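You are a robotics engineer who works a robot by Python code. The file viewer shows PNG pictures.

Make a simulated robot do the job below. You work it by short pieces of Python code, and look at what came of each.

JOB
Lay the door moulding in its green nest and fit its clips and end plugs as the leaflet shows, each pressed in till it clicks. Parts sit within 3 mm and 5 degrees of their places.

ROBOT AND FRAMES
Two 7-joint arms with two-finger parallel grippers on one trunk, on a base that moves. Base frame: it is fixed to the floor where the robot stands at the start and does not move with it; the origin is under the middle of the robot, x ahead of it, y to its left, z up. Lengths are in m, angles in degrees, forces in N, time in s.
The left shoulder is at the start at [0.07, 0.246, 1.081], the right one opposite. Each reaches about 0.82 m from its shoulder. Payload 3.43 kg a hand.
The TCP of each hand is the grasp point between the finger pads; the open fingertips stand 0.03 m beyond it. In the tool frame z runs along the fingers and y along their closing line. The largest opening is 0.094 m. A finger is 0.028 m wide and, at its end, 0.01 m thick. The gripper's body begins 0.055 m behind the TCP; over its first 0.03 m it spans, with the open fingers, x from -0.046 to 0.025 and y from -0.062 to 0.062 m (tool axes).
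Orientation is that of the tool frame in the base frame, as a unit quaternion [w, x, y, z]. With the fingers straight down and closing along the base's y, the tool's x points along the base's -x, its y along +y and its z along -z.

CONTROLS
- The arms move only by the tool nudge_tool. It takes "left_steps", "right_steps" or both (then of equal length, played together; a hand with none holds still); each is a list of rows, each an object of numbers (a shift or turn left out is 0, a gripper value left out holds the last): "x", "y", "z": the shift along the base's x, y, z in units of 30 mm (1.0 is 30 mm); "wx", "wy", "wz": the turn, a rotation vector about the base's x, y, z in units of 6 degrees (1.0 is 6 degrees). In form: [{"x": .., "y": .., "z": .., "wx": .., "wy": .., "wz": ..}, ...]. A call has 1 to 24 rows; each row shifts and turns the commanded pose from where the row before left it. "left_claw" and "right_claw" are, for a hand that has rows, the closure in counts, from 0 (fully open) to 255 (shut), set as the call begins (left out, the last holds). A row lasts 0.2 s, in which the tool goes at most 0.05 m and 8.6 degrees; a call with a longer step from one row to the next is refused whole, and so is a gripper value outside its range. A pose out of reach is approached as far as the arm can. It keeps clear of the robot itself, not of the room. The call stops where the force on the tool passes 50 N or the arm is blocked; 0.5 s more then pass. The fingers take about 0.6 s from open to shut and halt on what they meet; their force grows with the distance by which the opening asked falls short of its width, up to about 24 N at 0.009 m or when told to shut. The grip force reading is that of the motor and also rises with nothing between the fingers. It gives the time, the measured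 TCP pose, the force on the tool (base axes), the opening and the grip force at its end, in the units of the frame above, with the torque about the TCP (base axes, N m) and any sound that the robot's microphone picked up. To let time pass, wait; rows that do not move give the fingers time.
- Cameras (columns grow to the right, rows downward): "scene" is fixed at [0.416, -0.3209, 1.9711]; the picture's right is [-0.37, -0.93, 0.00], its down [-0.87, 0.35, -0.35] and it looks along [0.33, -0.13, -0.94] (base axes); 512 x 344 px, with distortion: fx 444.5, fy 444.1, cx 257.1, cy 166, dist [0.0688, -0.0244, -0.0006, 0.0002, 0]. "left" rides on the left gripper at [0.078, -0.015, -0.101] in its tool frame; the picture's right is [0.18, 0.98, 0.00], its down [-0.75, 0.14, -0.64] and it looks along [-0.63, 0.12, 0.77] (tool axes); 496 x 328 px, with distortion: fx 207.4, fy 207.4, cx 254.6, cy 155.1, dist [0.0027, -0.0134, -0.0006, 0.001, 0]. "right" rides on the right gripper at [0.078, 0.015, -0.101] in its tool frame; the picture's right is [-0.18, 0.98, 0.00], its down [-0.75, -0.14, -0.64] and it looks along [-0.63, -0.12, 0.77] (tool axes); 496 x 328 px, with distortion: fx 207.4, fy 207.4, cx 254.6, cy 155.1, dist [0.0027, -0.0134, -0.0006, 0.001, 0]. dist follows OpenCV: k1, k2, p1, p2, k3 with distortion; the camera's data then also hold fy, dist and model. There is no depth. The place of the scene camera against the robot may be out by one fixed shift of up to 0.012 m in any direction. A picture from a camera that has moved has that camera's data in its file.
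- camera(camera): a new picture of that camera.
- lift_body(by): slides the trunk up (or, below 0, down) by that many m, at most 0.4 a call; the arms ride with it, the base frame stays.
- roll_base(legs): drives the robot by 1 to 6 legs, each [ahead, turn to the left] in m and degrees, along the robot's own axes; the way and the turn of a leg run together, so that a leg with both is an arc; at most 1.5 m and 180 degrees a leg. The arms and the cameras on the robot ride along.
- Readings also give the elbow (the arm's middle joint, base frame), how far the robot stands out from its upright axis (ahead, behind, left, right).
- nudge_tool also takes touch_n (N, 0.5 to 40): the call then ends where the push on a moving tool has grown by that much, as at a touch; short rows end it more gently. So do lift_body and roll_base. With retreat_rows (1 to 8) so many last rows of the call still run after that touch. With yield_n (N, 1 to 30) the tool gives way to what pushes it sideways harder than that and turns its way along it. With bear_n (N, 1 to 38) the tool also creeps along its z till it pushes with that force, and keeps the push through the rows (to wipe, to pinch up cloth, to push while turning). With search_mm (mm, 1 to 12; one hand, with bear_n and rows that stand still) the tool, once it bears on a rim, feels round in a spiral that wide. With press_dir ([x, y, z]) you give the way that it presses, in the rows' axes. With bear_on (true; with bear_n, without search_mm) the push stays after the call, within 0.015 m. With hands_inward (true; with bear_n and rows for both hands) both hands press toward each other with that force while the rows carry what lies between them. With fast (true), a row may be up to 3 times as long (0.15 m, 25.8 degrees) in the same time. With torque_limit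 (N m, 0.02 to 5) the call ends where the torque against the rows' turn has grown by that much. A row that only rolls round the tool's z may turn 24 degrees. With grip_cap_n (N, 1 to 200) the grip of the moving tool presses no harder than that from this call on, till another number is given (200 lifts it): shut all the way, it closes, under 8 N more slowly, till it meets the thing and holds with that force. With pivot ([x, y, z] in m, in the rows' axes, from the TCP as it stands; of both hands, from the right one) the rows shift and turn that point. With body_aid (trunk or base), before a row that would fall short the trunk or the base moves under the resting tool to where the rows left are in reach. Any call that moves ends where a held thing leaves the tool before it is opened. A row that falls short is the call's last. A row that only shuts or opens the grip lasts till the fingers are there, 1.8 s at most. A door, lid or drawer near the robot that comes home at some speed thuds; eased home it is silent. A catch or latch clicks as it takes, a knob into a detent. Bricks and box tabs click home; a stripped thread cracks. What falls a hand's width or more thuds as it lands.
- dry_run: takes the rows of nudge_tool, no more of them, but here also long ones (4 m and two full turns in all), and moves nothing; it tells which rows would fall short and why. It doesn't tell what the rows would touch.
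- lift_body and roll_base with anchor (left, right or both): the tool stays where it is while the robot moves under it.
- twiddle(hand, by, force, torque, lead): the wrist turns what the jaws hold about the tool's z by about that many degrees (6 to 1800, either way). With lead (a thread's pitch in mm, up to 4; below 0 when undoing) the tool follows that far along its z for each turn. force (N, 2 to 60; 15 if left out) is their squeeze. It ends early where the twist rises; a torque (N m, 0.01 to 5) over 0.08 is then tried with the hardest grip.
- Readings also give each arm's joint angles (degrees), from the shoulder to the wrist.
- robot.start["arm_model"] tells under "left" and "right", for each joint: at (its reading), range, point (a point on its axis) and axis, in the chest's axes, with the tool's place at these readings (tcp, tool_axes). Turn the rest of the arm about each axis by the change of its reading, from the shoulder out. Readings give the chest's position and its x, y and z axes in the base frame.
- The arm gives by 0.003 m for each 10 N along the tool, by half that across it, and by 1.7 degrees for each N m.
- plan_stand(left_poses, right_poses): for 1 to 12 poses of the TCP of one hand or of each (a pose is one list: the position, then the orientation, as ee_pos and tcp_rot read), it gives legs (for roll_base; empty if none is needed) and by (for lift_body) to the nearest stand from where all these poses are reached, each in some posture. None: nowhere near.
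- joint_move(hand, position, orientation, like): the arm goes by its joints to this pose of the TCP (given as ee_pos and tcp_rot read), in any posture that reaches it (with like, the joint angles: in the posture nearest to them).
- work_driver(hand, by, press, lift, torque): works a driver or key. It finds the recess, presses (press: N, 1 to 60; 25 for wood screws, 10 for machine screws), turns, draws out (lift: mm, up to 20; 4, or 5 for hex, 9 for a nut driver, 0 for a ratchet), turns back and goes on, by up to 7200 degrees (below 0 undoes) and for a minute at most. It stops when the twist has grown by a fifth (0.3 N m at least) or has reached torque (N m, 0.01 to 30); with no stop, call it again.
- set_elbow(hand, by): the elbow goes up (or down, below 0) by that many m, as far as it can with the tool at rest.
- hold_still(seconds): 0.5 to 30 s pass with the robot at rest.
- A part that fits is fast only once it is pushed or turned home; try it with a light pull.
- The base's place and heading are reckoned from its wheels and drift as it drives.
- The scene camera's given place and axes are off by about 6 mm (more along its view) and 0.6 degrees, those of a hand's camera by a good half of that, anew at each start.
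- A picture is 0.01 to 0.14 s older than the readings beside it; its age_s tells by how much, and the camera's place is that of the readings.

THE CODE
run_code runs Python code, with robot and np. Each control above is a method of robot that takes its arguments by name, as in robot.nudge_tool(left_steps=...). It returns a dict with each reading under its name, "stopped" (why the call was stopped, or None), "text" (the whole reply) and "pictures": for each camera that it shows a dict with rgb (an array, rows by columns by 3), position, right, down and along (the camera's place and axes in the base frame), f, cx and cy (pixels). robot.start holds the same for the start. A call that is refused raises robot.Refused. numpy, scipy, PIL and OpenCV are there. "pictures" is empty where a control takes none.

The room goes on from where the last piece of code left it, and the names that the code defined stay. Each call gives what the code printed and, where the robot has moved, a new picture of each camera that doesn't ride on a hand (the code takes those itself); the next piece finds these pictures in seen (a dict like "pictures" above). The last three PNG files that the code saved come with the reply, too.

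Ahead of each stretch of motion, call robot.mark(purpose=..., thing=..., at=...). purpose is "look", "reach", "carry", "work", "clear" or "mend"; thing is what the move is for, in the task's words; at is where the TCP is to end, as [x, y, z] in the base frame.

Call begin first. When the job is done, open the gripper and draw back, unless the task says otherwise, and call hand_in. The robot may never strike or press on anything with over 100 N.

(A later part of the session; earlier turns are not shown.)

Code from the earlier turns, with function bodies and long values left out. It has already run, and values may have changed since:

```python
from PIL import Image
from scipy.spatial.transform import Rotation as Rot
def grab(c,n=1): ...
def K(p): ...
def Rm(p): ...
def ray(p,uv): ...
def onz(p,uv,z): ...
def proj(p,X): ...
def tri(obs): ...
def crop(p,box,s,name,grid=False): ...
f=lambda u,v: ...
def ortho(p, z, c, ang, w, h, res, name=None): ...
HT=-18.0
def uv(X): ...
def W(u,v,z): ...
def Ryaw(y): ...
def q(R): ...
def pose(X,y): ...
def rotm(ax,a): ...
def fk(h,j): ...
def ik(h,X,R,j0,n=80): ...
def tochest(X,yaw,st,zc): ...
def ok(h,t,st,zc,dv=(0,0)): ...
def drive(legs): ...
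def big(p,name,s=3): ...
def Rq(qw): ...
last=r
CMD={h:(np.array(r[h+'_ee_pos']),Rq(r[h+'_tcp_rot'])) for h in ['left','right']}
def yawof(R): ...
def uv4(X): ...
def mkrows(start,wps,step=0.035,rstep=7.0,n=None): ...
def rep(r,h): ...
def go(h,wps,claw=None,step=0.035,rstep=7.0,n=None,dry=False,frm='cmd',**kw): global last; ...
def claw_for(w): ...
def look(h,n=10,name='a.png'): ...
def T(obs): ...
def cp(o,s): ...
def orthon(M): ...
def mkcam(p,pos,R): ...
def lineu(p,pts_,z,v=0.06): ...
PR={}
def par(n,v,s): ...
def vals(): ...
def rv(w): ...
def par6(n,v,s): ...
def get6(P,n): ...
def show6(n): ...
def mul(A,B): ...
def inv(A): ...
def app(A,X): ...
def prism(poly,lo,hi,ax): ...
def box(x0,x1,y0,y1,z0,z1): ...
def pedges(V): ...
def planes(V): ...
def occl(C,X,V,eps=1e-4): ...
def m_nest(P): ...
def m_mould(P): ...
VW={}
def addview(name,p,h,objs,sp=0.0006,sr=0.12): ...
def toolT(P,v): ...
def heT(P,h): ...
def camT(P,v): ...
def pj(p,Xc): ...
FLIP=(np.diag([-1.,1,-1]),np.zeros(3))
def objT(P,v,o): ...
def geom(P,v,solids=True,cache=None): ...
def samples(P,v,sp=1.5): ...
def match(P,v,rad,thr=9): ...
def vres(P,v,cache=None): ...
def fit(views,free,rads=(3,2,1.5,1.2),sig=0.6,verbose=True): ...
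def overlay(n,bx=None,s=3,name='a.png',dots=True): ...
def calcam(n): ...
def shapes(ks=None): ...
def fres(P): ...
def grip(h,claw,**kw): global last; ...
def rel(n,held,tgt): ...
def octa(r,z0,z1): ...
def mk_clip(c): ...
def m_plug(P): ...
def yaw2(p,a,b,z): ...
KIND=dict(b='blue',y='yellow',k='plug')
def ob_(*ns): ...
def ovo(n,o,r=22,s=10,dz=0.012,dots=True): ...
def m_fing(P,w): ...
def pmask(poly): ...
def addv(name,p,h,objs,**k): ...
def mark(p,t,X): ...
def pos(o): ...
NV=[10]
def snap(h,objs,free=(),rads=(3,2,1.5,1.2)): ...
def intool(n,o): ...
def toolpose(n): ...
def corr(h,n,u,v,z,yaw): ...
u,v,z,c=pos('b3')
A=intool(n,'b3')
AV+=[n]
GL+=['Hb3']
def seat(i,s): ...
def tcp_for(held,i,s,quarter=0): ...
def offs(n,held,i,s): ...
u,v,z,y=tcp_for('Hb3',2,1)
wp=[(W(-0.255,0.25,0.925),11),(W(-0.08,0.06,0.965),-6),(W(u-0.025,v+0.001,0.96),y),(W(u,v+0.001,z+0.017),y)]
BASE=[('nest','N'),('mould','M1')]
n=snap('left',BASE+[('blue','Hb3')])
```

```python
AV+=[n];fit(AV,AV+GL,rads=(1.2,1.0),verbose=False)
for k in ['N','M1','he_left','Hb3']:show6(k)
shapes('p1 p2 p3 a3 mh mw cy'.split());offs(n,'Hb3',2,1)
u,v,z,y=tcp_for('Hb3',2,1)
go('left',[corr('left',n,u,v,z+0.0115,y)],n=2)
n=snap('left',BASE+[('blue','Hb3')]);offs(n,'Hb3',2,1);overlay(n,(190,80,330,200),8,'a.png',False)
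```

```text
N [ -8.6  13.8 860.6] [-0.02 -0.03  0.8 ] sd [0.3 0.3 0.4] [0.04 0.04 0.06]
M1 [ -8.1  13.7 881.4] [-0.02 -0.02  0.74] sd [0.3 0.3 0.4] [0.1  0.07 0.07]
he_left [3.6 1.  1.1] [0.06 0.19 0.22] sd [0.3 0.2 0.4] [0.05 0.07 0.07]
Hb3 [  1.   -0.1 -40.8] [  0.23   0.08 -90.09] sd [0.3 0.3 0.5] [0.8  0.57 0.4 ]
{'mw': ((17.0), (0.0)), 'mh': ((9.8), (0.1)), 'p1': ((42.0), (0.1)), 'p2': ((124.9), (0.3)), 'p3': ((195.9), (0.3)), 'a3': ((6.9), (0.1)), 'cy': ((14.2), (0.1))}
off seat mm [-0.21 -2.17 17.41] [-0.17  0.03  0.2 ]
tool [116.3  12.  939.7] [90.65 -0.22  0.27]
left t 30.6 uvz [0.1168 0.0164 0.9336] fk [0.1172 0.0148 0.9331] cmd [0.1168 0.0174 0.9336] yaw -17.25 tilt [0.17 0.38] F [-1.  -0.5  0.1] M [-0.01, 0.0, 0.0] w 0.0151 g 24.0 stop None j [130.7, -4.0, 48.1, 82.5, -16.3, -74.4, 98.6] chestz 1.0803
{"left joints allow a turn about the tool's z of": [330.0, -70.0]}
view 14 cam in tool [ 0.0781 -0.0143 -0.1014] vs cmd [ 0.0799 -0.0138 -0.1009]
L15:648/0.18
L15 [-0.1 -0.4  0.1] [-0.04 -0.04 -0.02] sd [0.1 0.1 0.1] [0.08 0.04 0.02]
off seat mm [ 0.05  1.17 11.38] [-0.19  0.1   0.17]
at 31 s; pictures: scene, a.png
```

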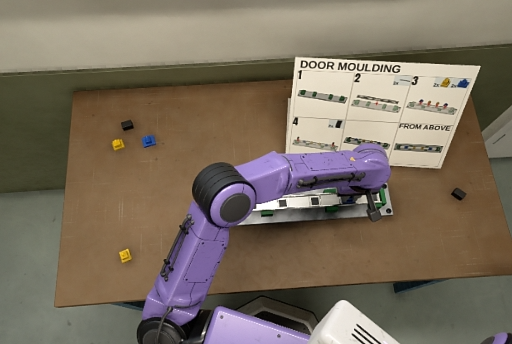

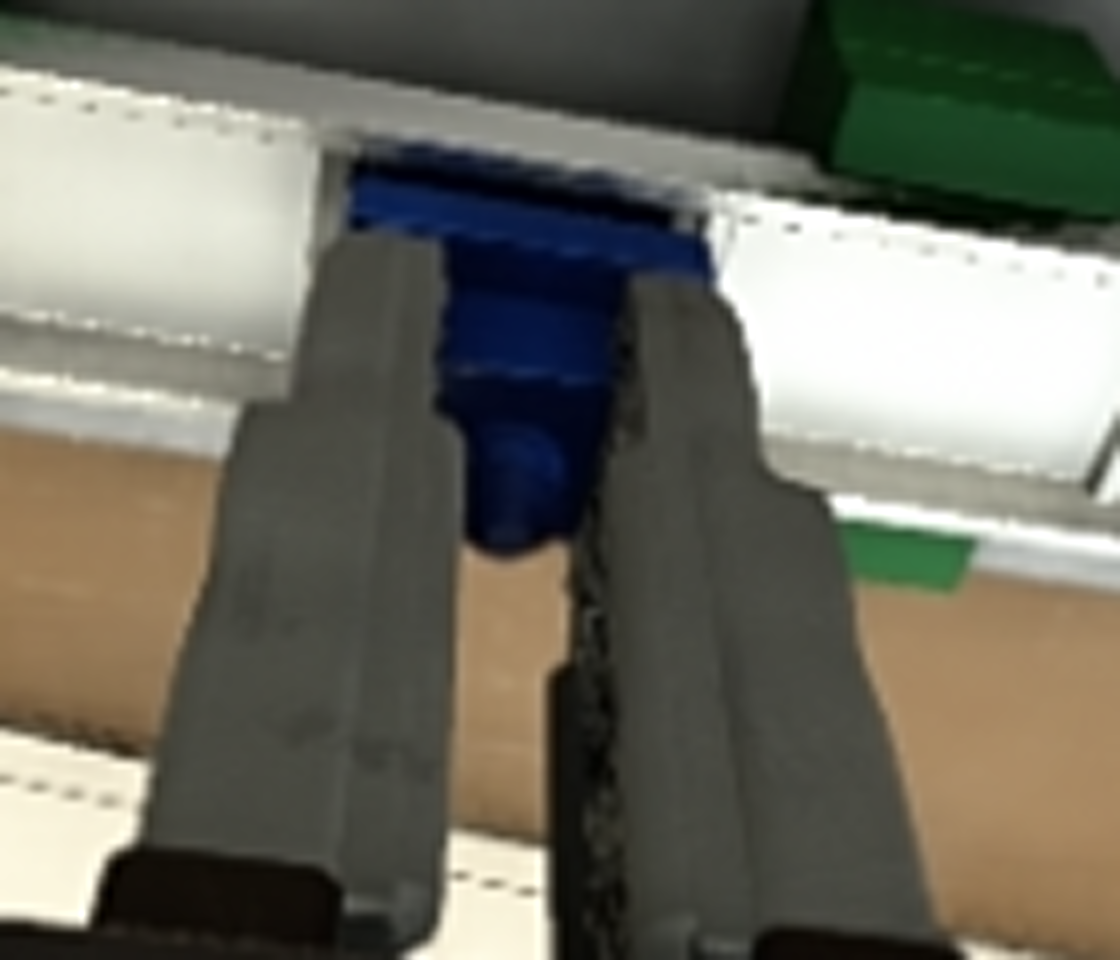

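```python
def sounds(r):
    for l in r['text'].split('\n'):
        if any(w in l.lower() for w in ['click','sound','heard','thud','snap']): print('>>',l)
def resync(h):
    X=uv4(CMD[h][0]);X[2]=toolT(vals(),VW[n])[1][2];CMD[h]=(W(*X),CMD[h][1])
w1=corr('left',n,u,v+0.0002,z+0.0105,y);w2=corr('left',n,u,v+0.0002,z-0.0015,y)
go('left',[w1,w2],step=0.002,touch_n=10);sounds(last)
n=snap('left',BASE+[('blue','Hb3')]);offs(n,'Hb3',2,1);overlay(n,(190,80,330,200),8,'a.png')
```

```text
tool [116.6  15.3 933.6] [90.63 -0.14  0.24]
tool [116.6  15.3 933.6] [90.63 -0.14  0.24]
left t 32.6 uvz [0.1173 0.0152 0.9239] fk [0.1175 0.0146 0.9231] cmd [0.1169 0.0166 0.9207] yaw -16.79 tilt [0.07 0.25] F [-0.1  0.9  7.2] M [0.09, 0.09, 0.0] w 0.0151 g 24.2 stop None j [129.9, -4.6, 47.3, 82.5, -16.8, -72.8, 98.6] chestz 1.0804
{"left joints allow a turn about the tool's z of": [330.0, -70.0], 'heard': 'snap'}
>> heard: snap
view 15 cam in tool [ 0.0776 -0.0148 -0.1016] vs cmd [ 0.0794 -0.0152 -0.1045]
L16:535/0.21
L16 [-0.6 -0.4 -0.5] [ 0.02 -0.04  0.02] sd [0.1 0.1 0.1] [0.09 0.04 0.03]
off seat mm [0.11 0.51 0.95] [0.37 0.14 0.15]
at 33 s; pictures: scene, a.png
```

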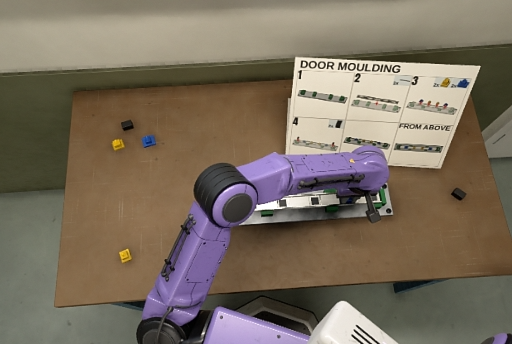

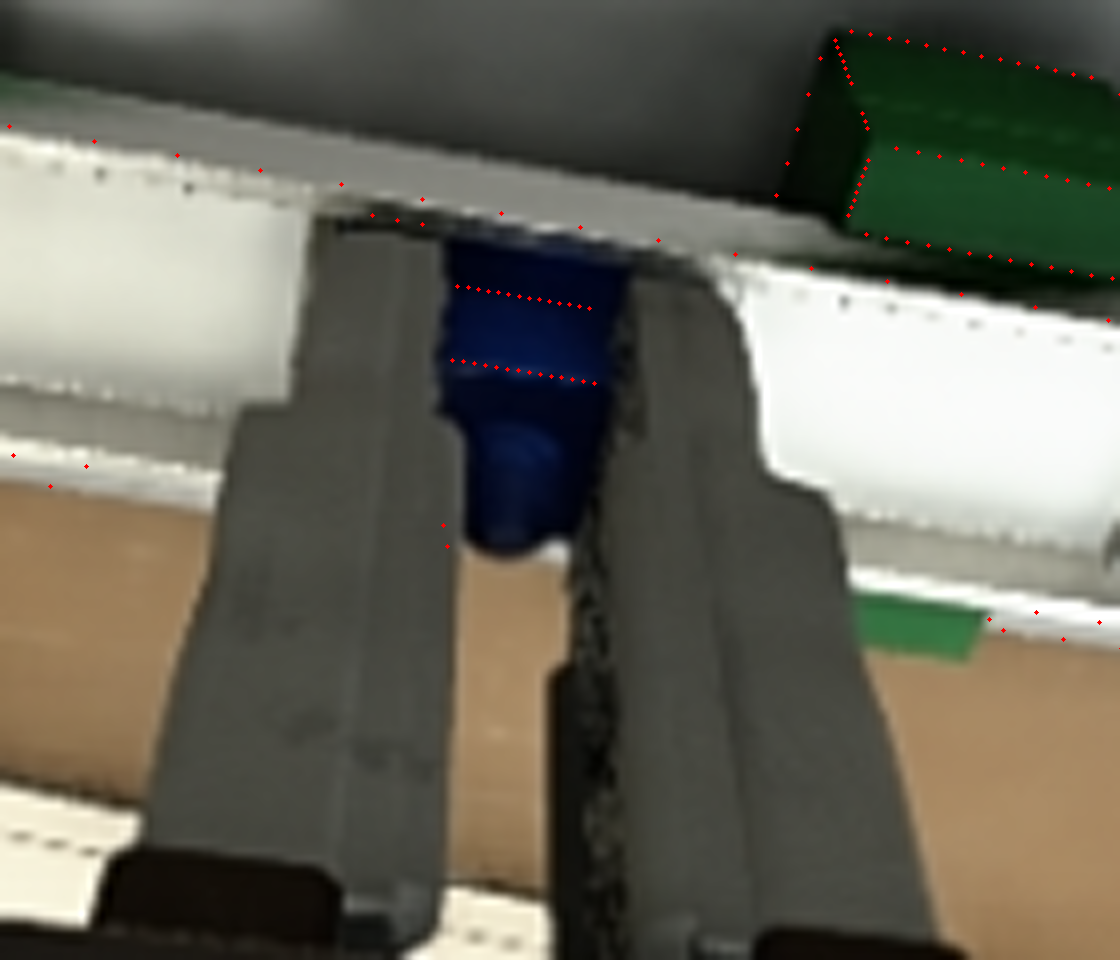

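```python
def dz(h,ds,claw=None,**kw):
    global last
    a={h+'_steps':[{'z':float(d/0.03)} for d in ds]}
    if claw is not None:a[h+'_claw']=int(claw)
    last=robot.nudge_tool(**a,**kw);CMD[h]=(CMD[h][0]+[0,0,sum(ds)],CMD[h][1]);rep(last,h);sounds(last)
mark('work','blue clip',W(u,v,z))
dz('left',[-0.0015,-0.0015,0])
n=snap('left',BASE+[('blue','Hb3')]);offs(n,'Hb3',2,1);im1=overlay(n,(100,50,400,200),5,None,False)
dz('left',[0.004,0.003,0,0,0])
par6('Mt',[PR['M1.'+k][0] for k in 'xyzabc'],[0.0005,0.0005,0.002,0.3,0.5,0.1])
n=snap('left',[('nest','N'),('mould','Mt'),('blue','Hb3')],['Mt']);offs(n,'Hb3',2,1);show6('Mt');rel(n,'Hb3','Mt');im2=overlay(n,(100,50,400,200),5,None,False)
Image.fromarray(np.vstack([im1,im2])).save('a.png')
```

```text
left t 33.3 uvz [0.1173 0.0152 0.9239] fk [0.1167 0.0155 0.9228] cmd [0.1169 0.0166 0.9177] yaw -16.79 tilt [0.07 0.25] F [-0.7  1.8 12.9] M [0.2, 0.12, -0.02] w 0.0151 g 24.2 stop None j [129.8, -4.6, 47.2, 82.4, -16.7, -72.9, 98.5] chestz 1.0804
{"left joints allow a turn about the tool's z of": [330.0, -70.0]}
view 16 cam in tool [ 0.0776 -0.0148 -0.1016] vs cmd [ 0.0794 -0.0152 -0.1075]
L17:532/0.21
L17 [-0.3 -0.6 -0.4] [ 0.03 -0.06  0.01] sd [0.1 0.1 0.1] [0.09 0.04 0.03]
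off seat mm [0.13 0.52 0.92] [0.37 0.15 0.13]
left t 34.4 uvz [0.1175 0.0151 0.9243] fk [0.1165 0.0158 0.9236] cmd [0.1169 0.0166 0.9247] yaw -16.79 tilt [0.06 0.36] F [-0.3 -0.3 -1.5] M [-0.01, 0.0, 0.0] w 0.0151 g 23.5 stop None j [130.2, -4.6, 47.2, 82.8, -16.6, -72.7, 98.5] chestz 1.0807
{'left_mean force': [-0.44, 0.63, -1.66], 'right_mean force': [0.06, 0.19, 0.28], "left joints allow a turn about the tool's z of": [330.0, -70.0]}
view 17 cam in tool [ 0.0775 -0.0148 -0.1017] vs cmd [ 0.0796 -0.0153 -0.1008]
L18:512/0.17
L18 [-0.3 -0.7 -0.5] [-0.07 -0.11 -0.01] sd [0.1 0.1 0.1] [0.09 0.04 0.03]
off seat mm [0.17 0.57 1.52] [0.33 0.1  0.12]
Mt [ -8.2  14.1 881.7] [-0.1  -0.21  0.79] sd [0.1 0.1 0.2] [0.21 0.1  0.06]
rel mm [125.12   0.08   0.86] yaw,pitch,roll [0.28 0.29 0.2 ]
at 34 s; pictures: scene, a.png
```

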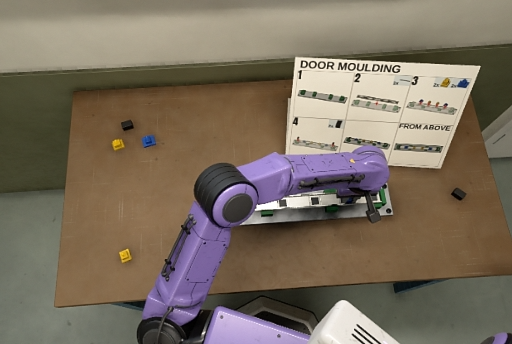

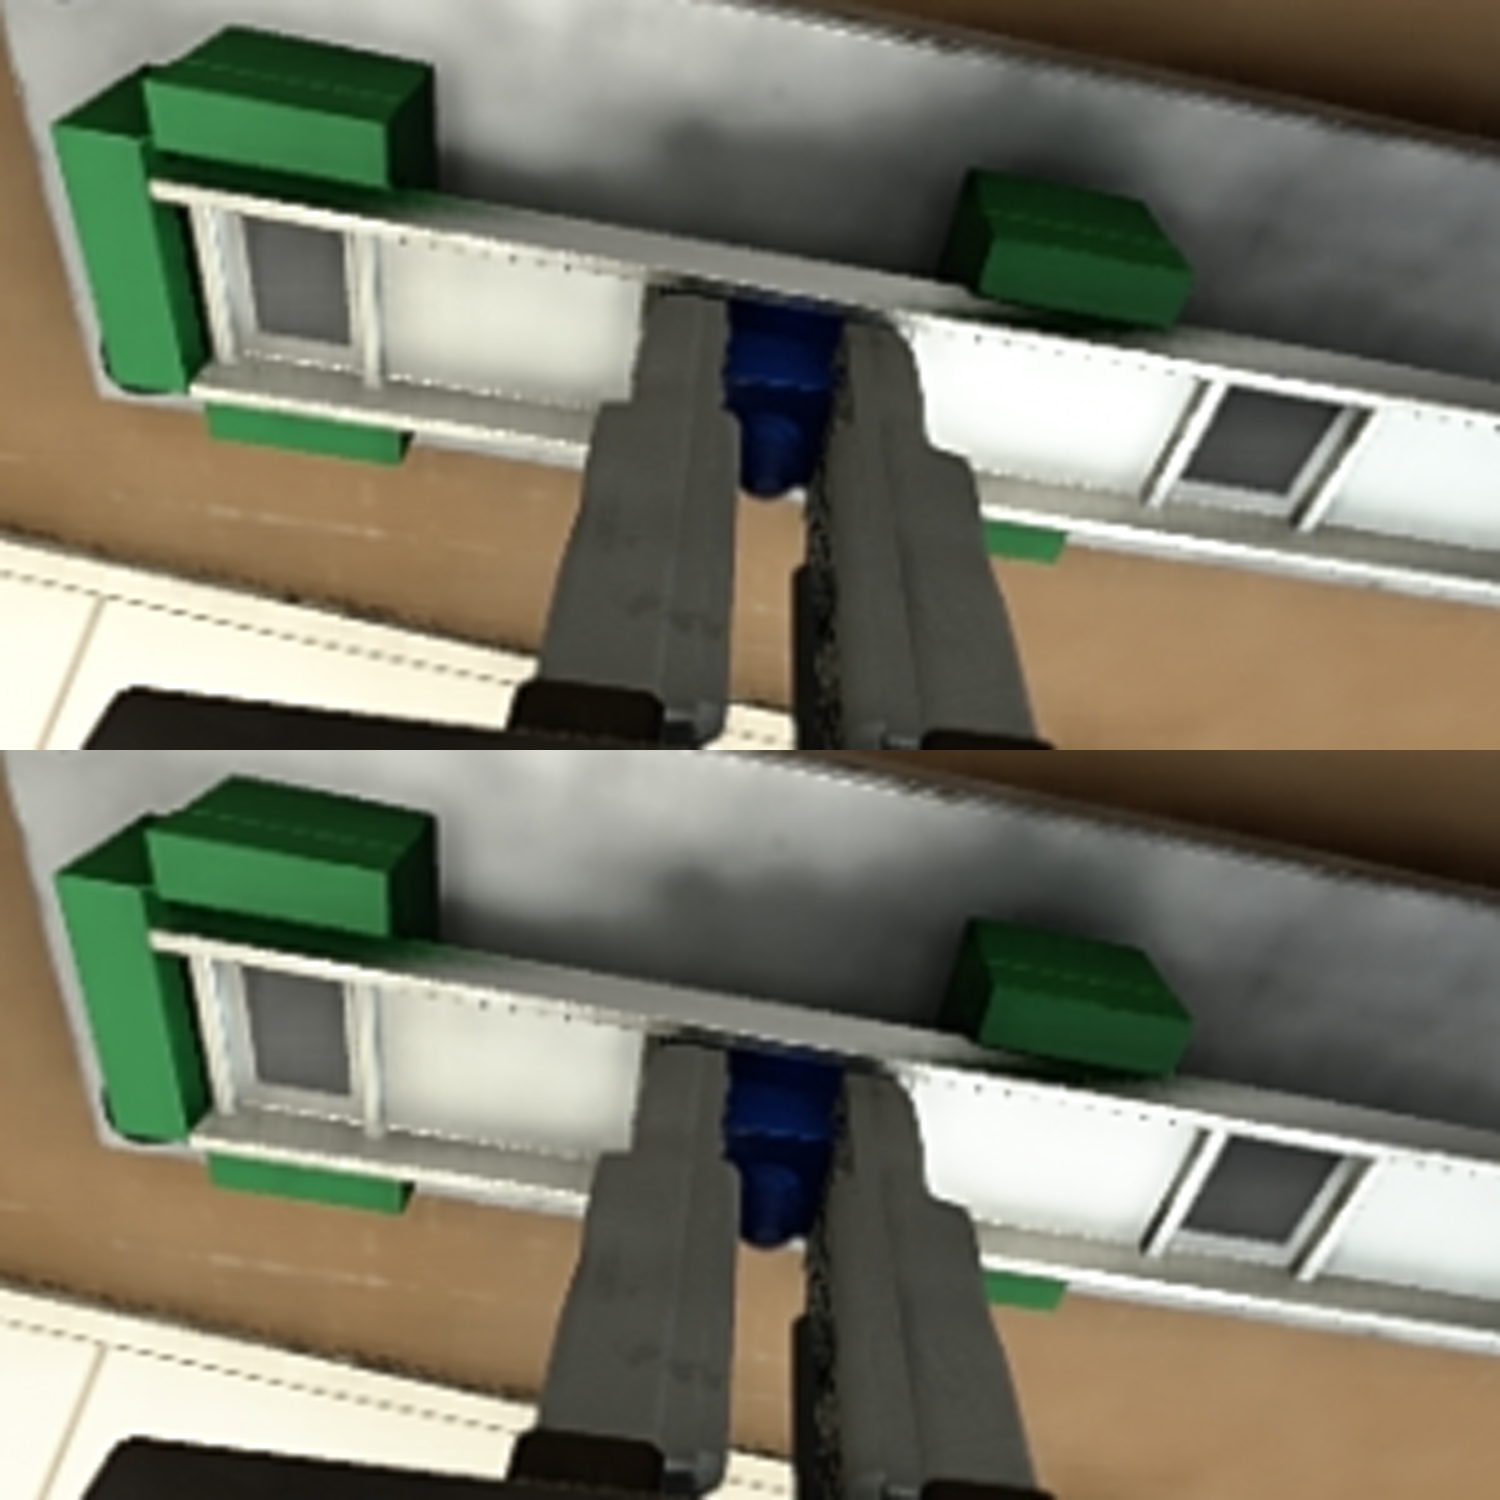

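```python
def release_and_go(h,thing,o,nthing,via,yaw,zh=0.922,w=0.036,zg=0.890):
    X=uv4(CMD[h][0]);y0=yawof(CMD[h][1]);mark('clear',thing,W(X[0],X[1],0.962))
    dz(h,[-0.001],claw=claw_for(w))
    u,v,z,c=pos(o);mark('reach',nthing,W(u,v,zg))
    prev=np.array(via[-1][0][:2]) if via else X[:2];d=prev-[u,v];d=d/np.linalg.norm(d)*0.03
    go(h,[(W(X[0],X[1],0.955),y0)]+[(W(*p),y) for p,y in via]+[(W(u+d[0],v+d[1],zh+0.025),yaw),(W(u,v,zh),yaw)],step=0.04,rstep=7.5)
release_and_go('left','blue clip','b1','blue clip',[((0.05,0.025,0.975),-16),((-0.12,0.075,0.975),-11)],HT+pos('b1')[3])
n=snap('left',ob_('b1','y2','k1'));intool(n,'b1');toolpose(n);overlay(n)
```

```text
left t 35.0 uvz [0.1179 0.0148 0.9239] fk [0.1167 0.0162 0.9242] cmd [0.1169 0.0166 0.9237] yaw -16.79 tilt [0.06 0.36] F [-0.4 -0.  -0.7] M [0.0, 0.02, -0.01] w 0.0361 g 0.1 stop None j [130.2, -4.6, 47.2, 82.7, -16.6, -72.7, 98.5] chestz 1.0808
{"left joints allow a turn about the tool's z of": [330.0, -70.0]}
left t 39.0 uvz [-0.4056  0.2196  0.9217] fk [-0.4049  0.2197  0.9221] cmd [-0.4056  0.2206  0.922 ] yaw -3.32 tilt [0.11 0.03] F [ 0.3 -0.3 -0.1] M [0.01, -0.03, 0.03] w 0.0361 g 0.1 stop None j [149.4, 60.5, 12.4, 83.8, -36.0, -87.1, 61.4] chestz 1.0823
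{"left joints allow a turn about the tool's z of": [250.0, -170.0]}
view 18 cam in tool [ 0.0779 -0.0149 -0.1012] vs cmd [ 0.0789 -0.0143 -0.1009]
L19:241/0.18
L19 [ 0.2 -0.2 -0.6] [-0.03 -0.04 -0.06] sd [0.1 0.2 0.3] [0.11 0.1  0.07]
b1 in tool [  1.4   0.  -71.6] [-89.96  -0.06   0.06]
tool [-405.3  219.4  921.3] [104.71  -0.07  -0.04]
at 39 s; pictures: scene, a.png
```

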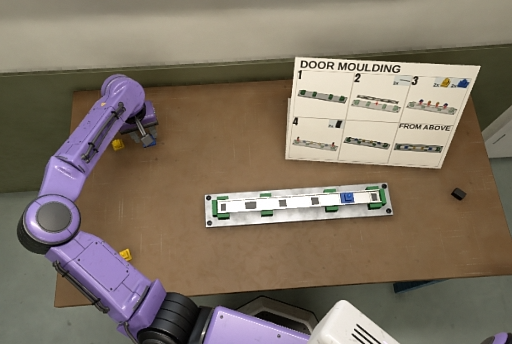

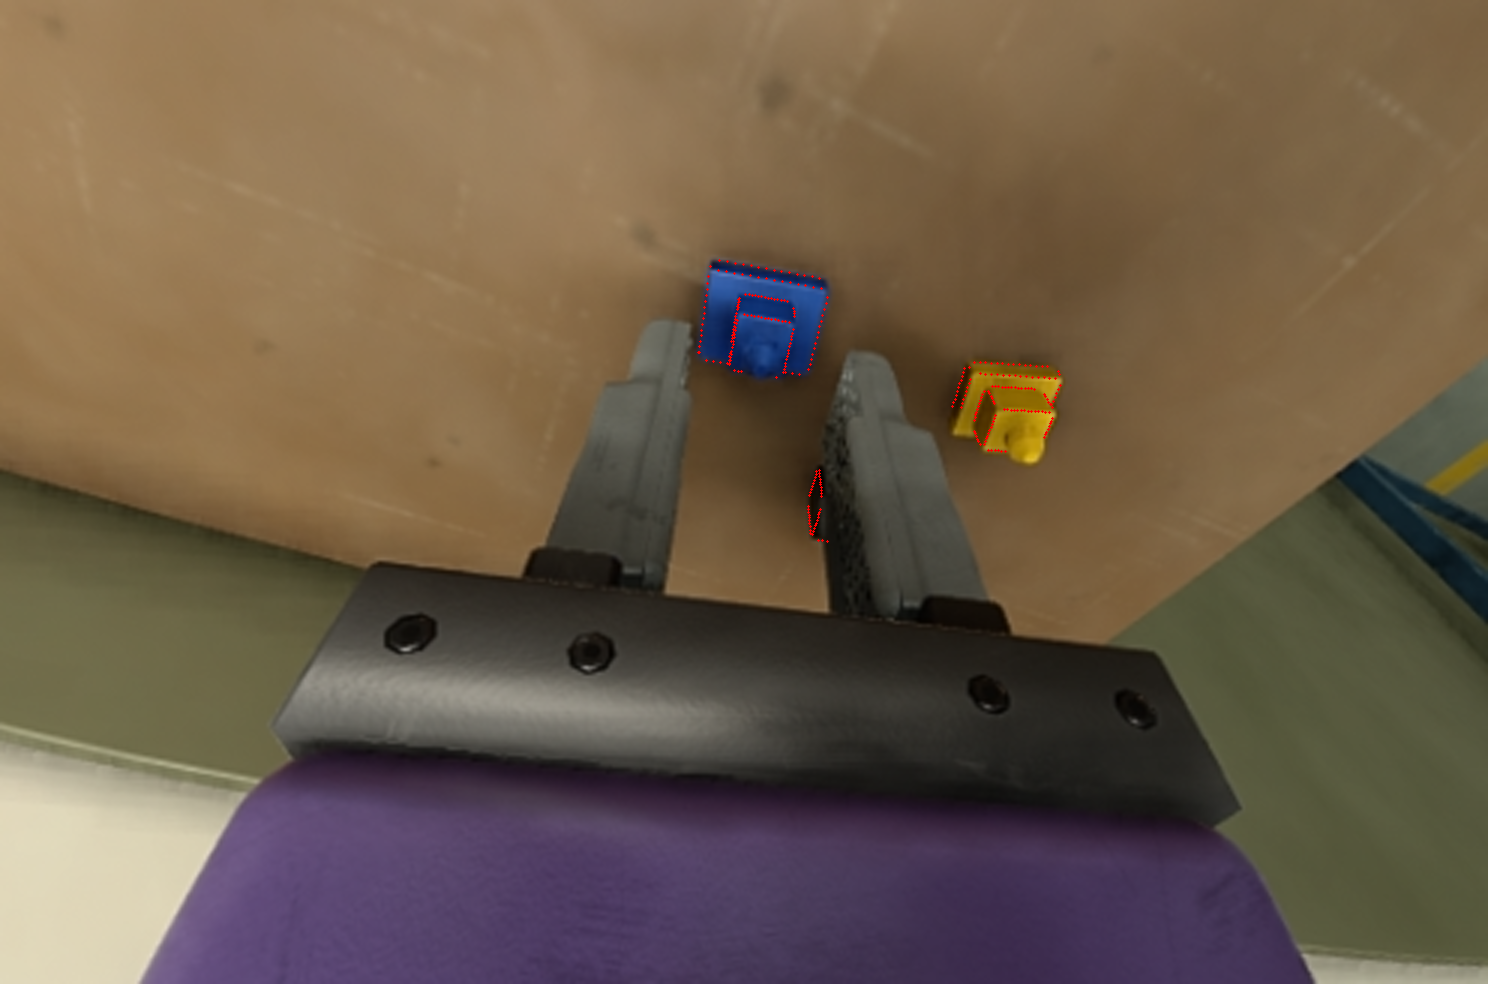

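```python
AV+=[n];MC=['M1'];PLACED=[]
def seat(i,s):
    P=vals();X=app(get6(P,MC[0]),np.array([[s*P['p'+str(i)],0,0]]))[0];return X,P[MC[0]+'.c']
def offs(n,held,i,s):
    P=vals();A=mul(inv(get6(P,MC[0])),objT(P,VW[n],held));d=(A[1]-[s*P['p'+str(i)],0,0])*1000;print('off seat mm',d.round(2),Rot.from_matrix(A[0]).as_euler('zyx',degrees=True).round(2));return d
def newM():
    old=MC[0];MC[0]='M%d'%(int(old[1:])+1);par6(MC[0],[PR[old+'.x'][0],PR[old+'.y'][0],PR['M1.z'][0],0,0,PR[old+'.c'][0]],[0.0007,0.0007,0.0002,0.05,0.05,0.15]);GL.append(MC[0])
def placed(name,kind,i,s):
    X,c=seat(i,s);par6(name,list(X)+[0,0,c],[0.001,0.001,0.001,1,1,1]);PLACED.append((kind,name));GL.append(name)
def base(): return [('nest','N'),('mould',MC[0])]+PLACED
def pick(h,n,o,others,yaw,hz=0.041,c0=-90):
    u,v,z,c=pos(o);go(h,[corr(h,n,u,v,z+hz,yaw)],step=0.015)
    n=snap(h,ob_(o,*others));A=intool(n,o);overlay(n,(180,80,330,200),6,'b.png')
    k=(VW[n]['m'][4]==o).sum();e=np.median(np.abs(vres(vals(),VW[n])[VW[n]['m'][4]==o]));print('edges',k,e)
    assert np.abs(A[1][:2]).max()<0.002 and k>60 and e<0.4
    AV.append(n);grip(h,255);H='H'+o
    par6(H,[A[1][0],0,A[1][2],0,0,c0],[0.001,0.0005,0.0004,0.7,0.7,0.5]);n=snap(h,[(KIND[o[0]],H)]+ob_(*others),[H]);show6(H);overlay(n,(180,80,330,200),6,'b.png');AV.append(n);GL.append(H)
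    assert 0.013<last[h+'_width']<0.03
placed('Pb3','blue',2,1)
pick('left',n,'b1',['y2','k1'],HT+pos('b1')[3])
newM();u,v,z,y=tcp_for('Hb1',2,-1);mark('carry','blue clip',W(u,v,z))
go('left',[(W(-0.402,0.217,0.925),-3.5),(W(u-0.025,v+0.02,0.96),y),(W(u,v+0.001,z+0.016),y)])
n=snap('left',base()+[('blue','Hb1')],[MC[0],'Pb3']);offs(n,'Hb1',2,-1);show6(MC[0]);toolpose(n);overlay(n)
```

```text
tool [-405.3  219.4  921.3] [104.71  -0.07  -0.04]
left t 40.1 uvz [-0.4064  0.2214  0.8908] fk [-0.4054  0.2211  0.8918] cmd [-0.4058  0.2219  0.8914] yaw -3.32 tilt [0. 0.] F [ 0.1  1.  -0.4] M [0.02, 0.01, -0.01] w 0.0361 g 0.0 stop None j [144.9, 61.4, 13.7, 83.7, -38.9, -82.9, 60.2] chestz 1.082
{"left joints allow a turn about the tool's z of": [240.0, -170.0]}
view 19 cam in tool [ 0.0785 -0.0154 -0.1019] vs cmd [ 0.0789 -0.0146 -0.1013]
L20:265/0.20
L20 [ 0.7 -0.5 -0.4] [-0.04 -0.06 -0.05] sd [0.1 0.1 0.2] [0.11 0.1  0.07]
b1 in tool [  0.1   0.2 -41.4] [-90.    -0.07   0.01]
edges 126 0.20675719478850874
left t 40.7 uvz [-0.4064  0.2214  0.8904] fk [-0.4048  0.2214  0.8915] cmd [-0.4058  0.2219  0.8914] yaw -3.32 tilt [0. 0.] F [-0.7  0.2  0.3] M [-0.01, -0.01, 0.02] w 0.0151 g 23.9 stop None j [144.8, 61.4, 13.8, 83.7, -38.9, -82.8, 60.2] chestz 1.082
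{'left_mean force': [0.07, -0.26, 0.15], 'right_mean force': [0.17, 0.24, 0.18], "left joints allow a turn about the tool's z of": [240.0, -170.0]}
view 20 cam in tool [ 0.0785 -0.0154 -0.102 ] vs cmd [ 0.0788 -0.0146 -0.101 ]
L21:194/0.19
L21 [ 0.4 -0.6 -0.5] [-0.03 -0.03  0.03] sd [0.3 0.2 0.4] [0.12 0.11 0.11]
Hb1 [  0.5  -0.1 -41.2] [ -0.01   0.53 -89.98] sd [0.2 0.3 0.4] [0.64 0.57 0.42]
left t 43.7 uvz [-0.1334  0.011   0.9389] fk [-0.1321  0.0112  0.9395] cmd [-0.1331  0.0126  0.9387] yaw -17.14 tilt [0.09 0.13] F [0.  0.3 0.1] M [-0.01, 0.02, 0.0] w 0.0151 g 24.5 stop None j [153.7, 38.2, 30.7, 127.3, -35.5, -69.9, 94.3] chestz 1.0824
{"left joints allow a turn about the tool's z of": [300.0, -130.0]}
view 21 cam in tool [ 0.0787 -0.0152 -0.1003] vs cmd [ 0.0805 -0.0149 -0.1003]
L22:574/0.18
L22 [-0.7 -0.3 -0.3] [-0.01  0.01  0.01] sd [0.1 0.1 0.1] [0.09 0.04 0.03]
off seat mm [-0.84 -0.87 15.87] [ 0.02 -0.12 -0.36]
M2 [ -7.7  14.  881.4] [-0.01  0.01  0.88] sd [0.1 0.1 0.1] [0.05 0.04 0.05]
tool [-133.6   10.5  938.6] [90.88 -0.1   0.16]
at 44 s; pictures: scene, b.png, a.png
```

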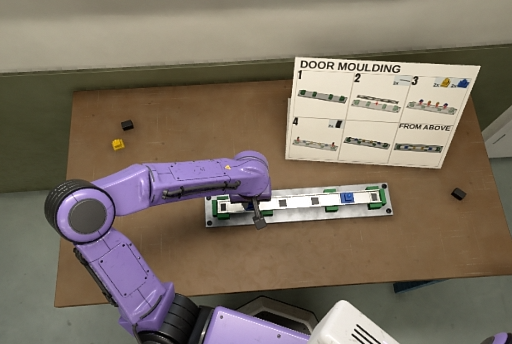

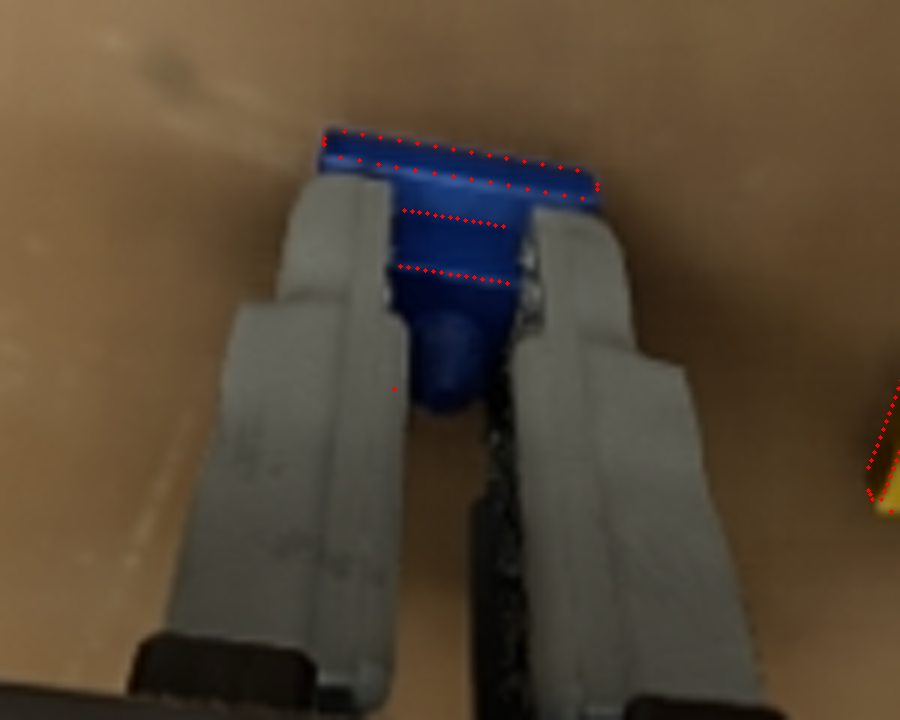

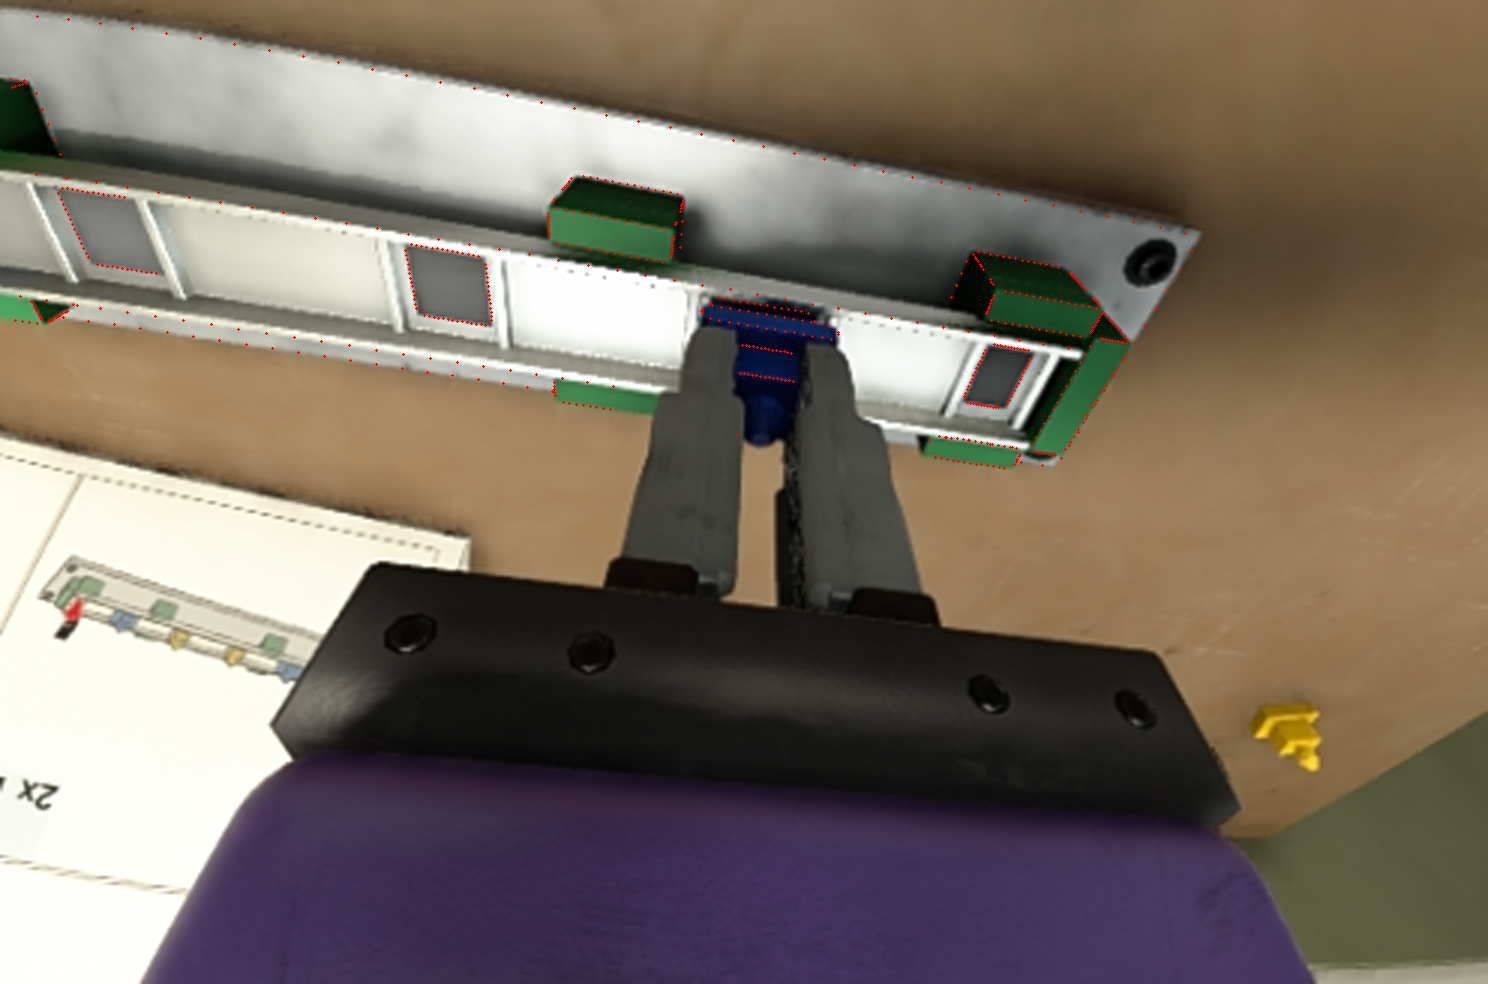

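```python
AV+=[n]
def insert(h,n,kind,H,i,s,thing,gain=0.7):
    u,v,z,y=tcp_for(H,i,s);X,_=toolpose(n)
    go(h,[corr(h,n,X[0]+gain*(u-X[0]),X[1]+gain*(v-X[1]),z+0.0115,y)],n=1)
    n=snap(h,base()+[(kind,H)]);d=offs(n,H,i,s);assert np.abs(d[:2]).max()<1.6
    mark('work',thing,W(u,v,z))
    go(h,[corr(h,n,u,v,z+0.0102,y),corr(h,n,u,v,z-0.004,y)],step=0.0025,touch_n=18);sounds(last);heard=last.get('heard')
    n=snap(h,base()+[(kind,H)]);d=offs(n,H,i,s);overlay(n,(100,50,400,200),5,'a.png')
    return n,heard,d
def pull(h,n,kind,H,i,s):
    up=toolT(vals(),VW[n])[1][2]+0.002-CMD[h][0][2]
    dz(h,[up/2,up/2,0,0])
    par6('Mt',[PR[MC[0]+'.'+k][0] for k in 'xyzabc'],[0.0005,0.0005,0.002,0.3,0.5,0.1])
    n=snap(h,[('nest','N'),('mould','Mt'),(kind,H)]+PLACED,['Mt']);offs(n,H,i,s);rel(n,H,'Mt');overlay(n,(100,50,400,200),5,'b.png',False);return n
n,heard,d=insert('left',n,'blue','Hb1',2,-1,'blue clip')
if heard and not last['stopped']: n=pull('left',n,'blue','Hb1',2,-1)
```

```text
tool [-133.6   10.5  938.6] [90.88 -0.1   0.16]
tool [-133.6   10.5  938.6] [90.88 -0.1   0.16]
left t 44.3 uvz [-0.1336  0.0132  0.933 ] fk [-0.1322  0.0125  0.935 ] cmd [-0.1325  0.0133  0.9343] yaw -17.14 tilt [0.09 0.13] F [-0.   0.1  0.5] M [0.02, 0.02, 0.02] w 0.0151 g 24.1 stop None j [153.1, 38.0, 30.4, 127.2, -36.2, -69.2, 94.2] chestz 1.0824
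{"left joints allow a turn about the tool's z of": [300.0, -140.0]}
view 22 cam in tool [ 0.0791 -0.0149 -0.1028] vs cmd [ 0.0793 -0.0138 -0.1013]
L23:573/0.18
L23 [-0.4 -0.9 -0.2] [-0.04 -0.02 -0.04] sd [0.1 0.1 0.1] [0.08 0.04 0.03]
off seat mm [-0.77  0.24 11.43] [ 0.02 -0.15 -0.42]
tool [-133.6   11.7  934.1] [90.88 -0.13  0.1 ]
tool [-133.6   11.7  934.1] [90.88 -0.13  0.1 ]
left t 46.3 uvz [-0.1326  0.0103  0.9235] fk [-0.1338  0.0115  0.9236] cmd [-0.1316  0.0131  0.9189] yaw -17.14 tilt [-0.02  0.11] F [-4.1  1.3 14.3] M [0.17, 0.14, 0.02] w 0.0151 g 24.0 stop None j [151.4, 36.9, 30.0, 127.1, -37.8, -67.1, 94.1] chestz 1.0823
{"left joints allow a turn about the tool's z of": [300.0, -150.0], 'heard': 'snap'}
>> heard: snap
view 23 cam in tool [ 0.0773 -0.0149 -0.101 ] vs cmd [ 0.0803 -0.0142 -0.1054]
L24:459/0.18
L24 [0.5 0.6 0.2] [ 0.01 -0.06  0.02] sd [0.1 0.1 0.1] [0.08 0.04 0.03]
off seat mm [ 0.08 -0.02  0.83] [ 0.03  0.   -0.44]
left t 47.1 uvz [-0.1325  0.0105  0.9236] fk [-0.1318  0.0119  0.9238] cmd [-0.1316  0.0131  0.9255] yaw -17.02 tilt [-0.02  0.11] F [-1.8 -0.2 -0.8] M [0.05, 0.04, 0.02] w 0.0151 g 24.6 stop None j [151.8, 36.8, 30.0, 127.3, -37.6, -67.1, 94.1] chestz 1.0815
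{'left_mean force': [0.11, 2.32, -0.61], 'right_mean force': [0.04, -0.4, -0.28], "left joints allow a turn about the tool's z of": [300.0, -150.0]}
view 24 cam in tool [ 0.0773 -0.0148 -0.1011] vs cmd [ 0.0801 -0.0143 -0.099 ]
L25:461/0.18
L25 [-0.   0.4 -0.1] [-0.05 -0.01  0.02] sd [0.1 0.1 0.1] [0.09 0.06 0.03]
off seat mm [0.22 0.05 0.98] [ 0.04  0.07 -0.45]
rel mm [-124.93   -0.18    1.05] yaw,pitch,roll [ 0.06  0.06 -0.38]
at 47 s; pictures: scene, a.png, b.png
```

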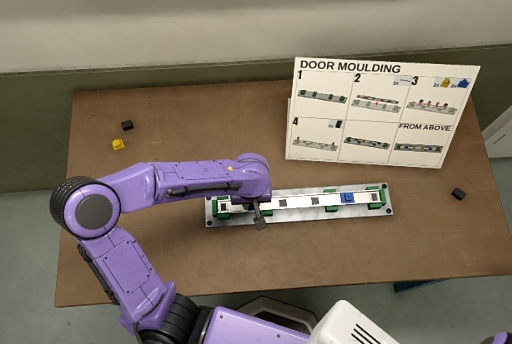

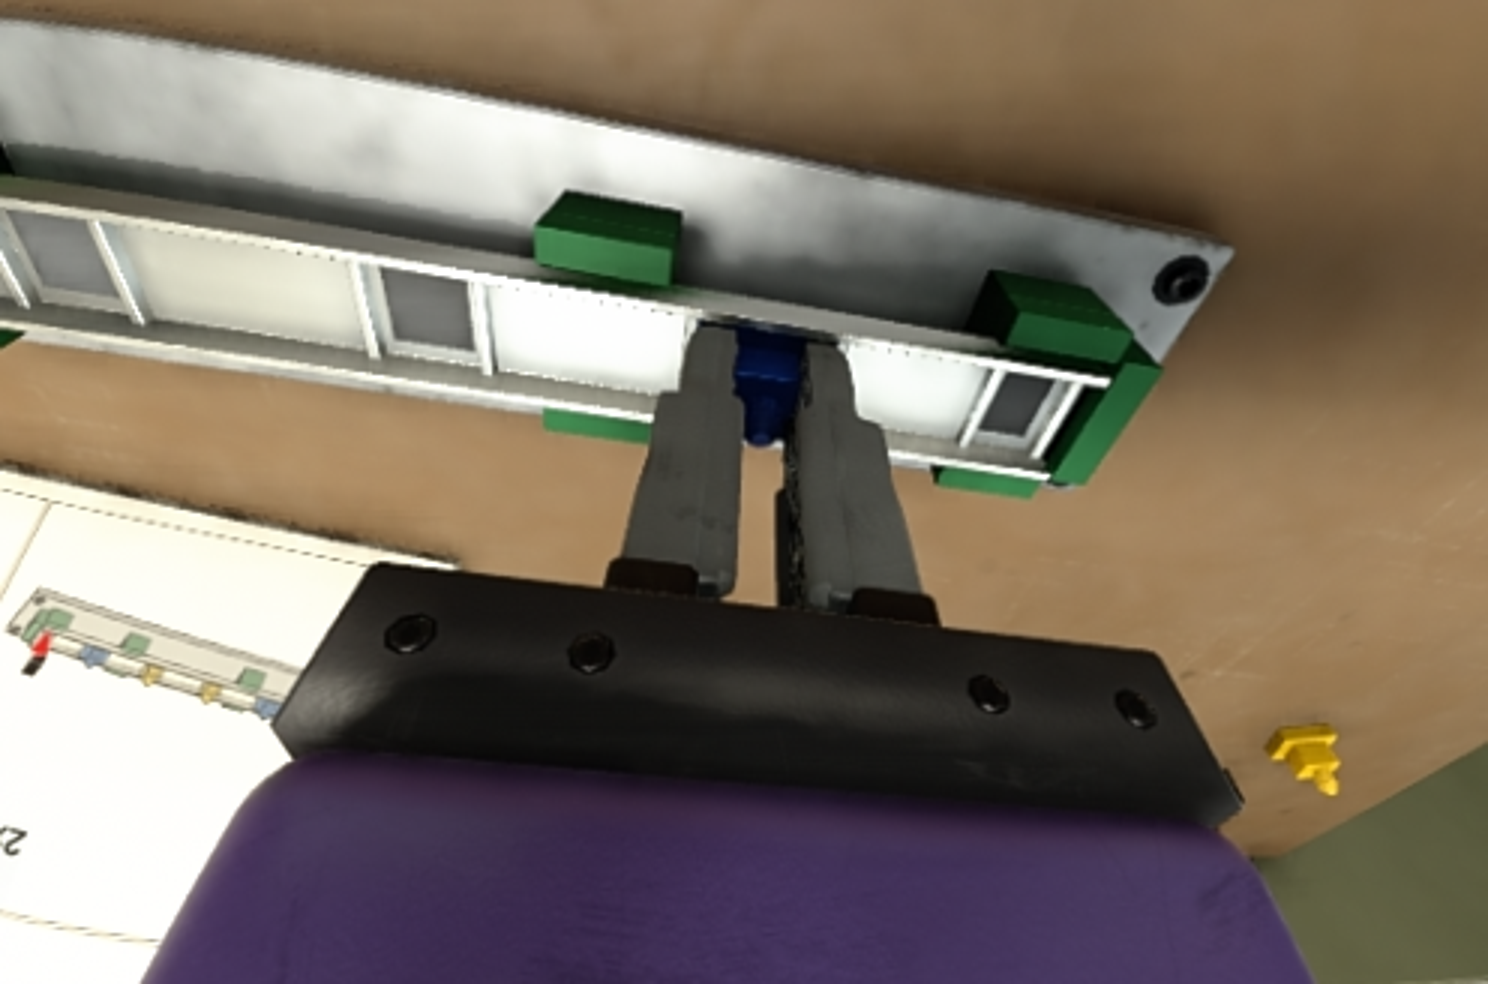

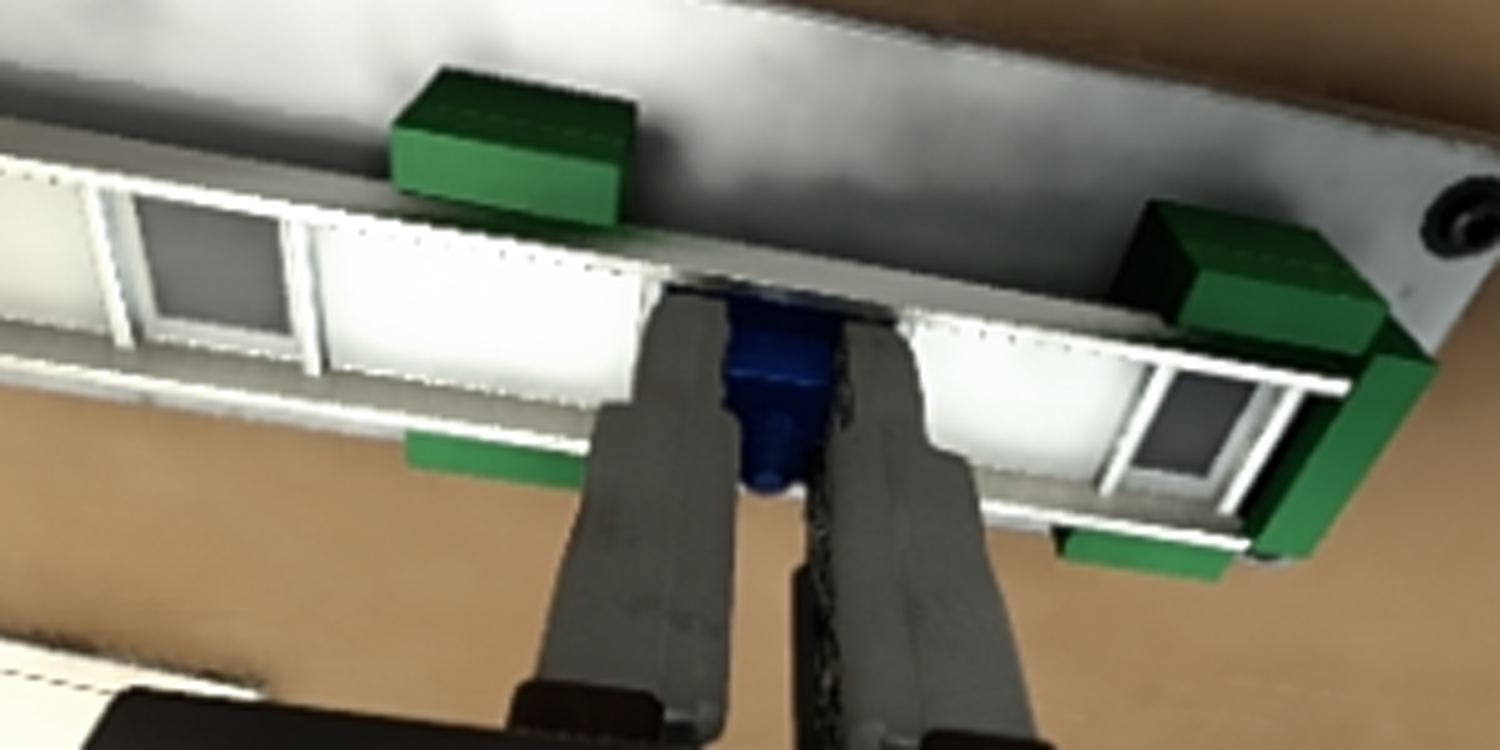

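```python
dz('left',[0.0015,0,0])
n=snap('left',[('nest','N'),('mould','Mt'),('blue','Hb1')]+PLACED,['Mt']);offs(n,'Hb1',2,-1);rel(n,'Hb1','Mt')
u,v,z,c=pos('y1')
go('left',[(W(-0.1316,0.013,0.955),-17),(W(u+0.03,v+0.01,0.947),HT+c),(W(u,v,0.89),HT+c)],dry=True)
```

```text
left t 47.8 uvz [-0.1318  0.0118  0.9255] fk [-0.132   0.0122  0.9252] cmd [-0.1316  0.0131  0.927 ] yaw -17.02 tilt [-0.13  0.09] F [-2.6  0.1 -1.5] M [0.16, -0.05, 0.01] w 0.0151 g 23.8 stop None j [152.0, 36.7, 30.0, 127.2, -37.3, -67.3, 94.1] chestz 1.0816
{'left_mean force': [0.82, 2.02, -1.12], 'right_mean force': [-0.08, -0.12, 0.15], "left joints allow a turn about the tool's z of": [300.0, -140.0]}
view 25 cam in tool [ 0.0789 -0.0148 -0.1019] vs cmd [ 0.0804 -0.0152 -0.1002]
L26:452/0.17
L26 [-0.3 -0.1 -0.7] [-0.09  0.05 -0.04] sd [0.1 0.1 0.1] [0.09 0.07 0.03]
off seat mm [0.25 0.06 2.38] [ 0.06  0.19 -0.47]
rel mm [-124.94   -0.19    1.03] yaw,pitch,roll [ 0.08 -0.07 -0.41]
13 left hand would fall short: row 7, 8, 9, 10, 11, 12, 13 (row 7: joint 1, 4 at its end (1 is at the shoulder); short by 0.041 m and 2.0 degrees; the last pose is in reach with the trunk moved by -0.1 m; with body_aid the robot looks for a place from which the rows are in reach)
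at 48 s; pictures: scene, a.png
```

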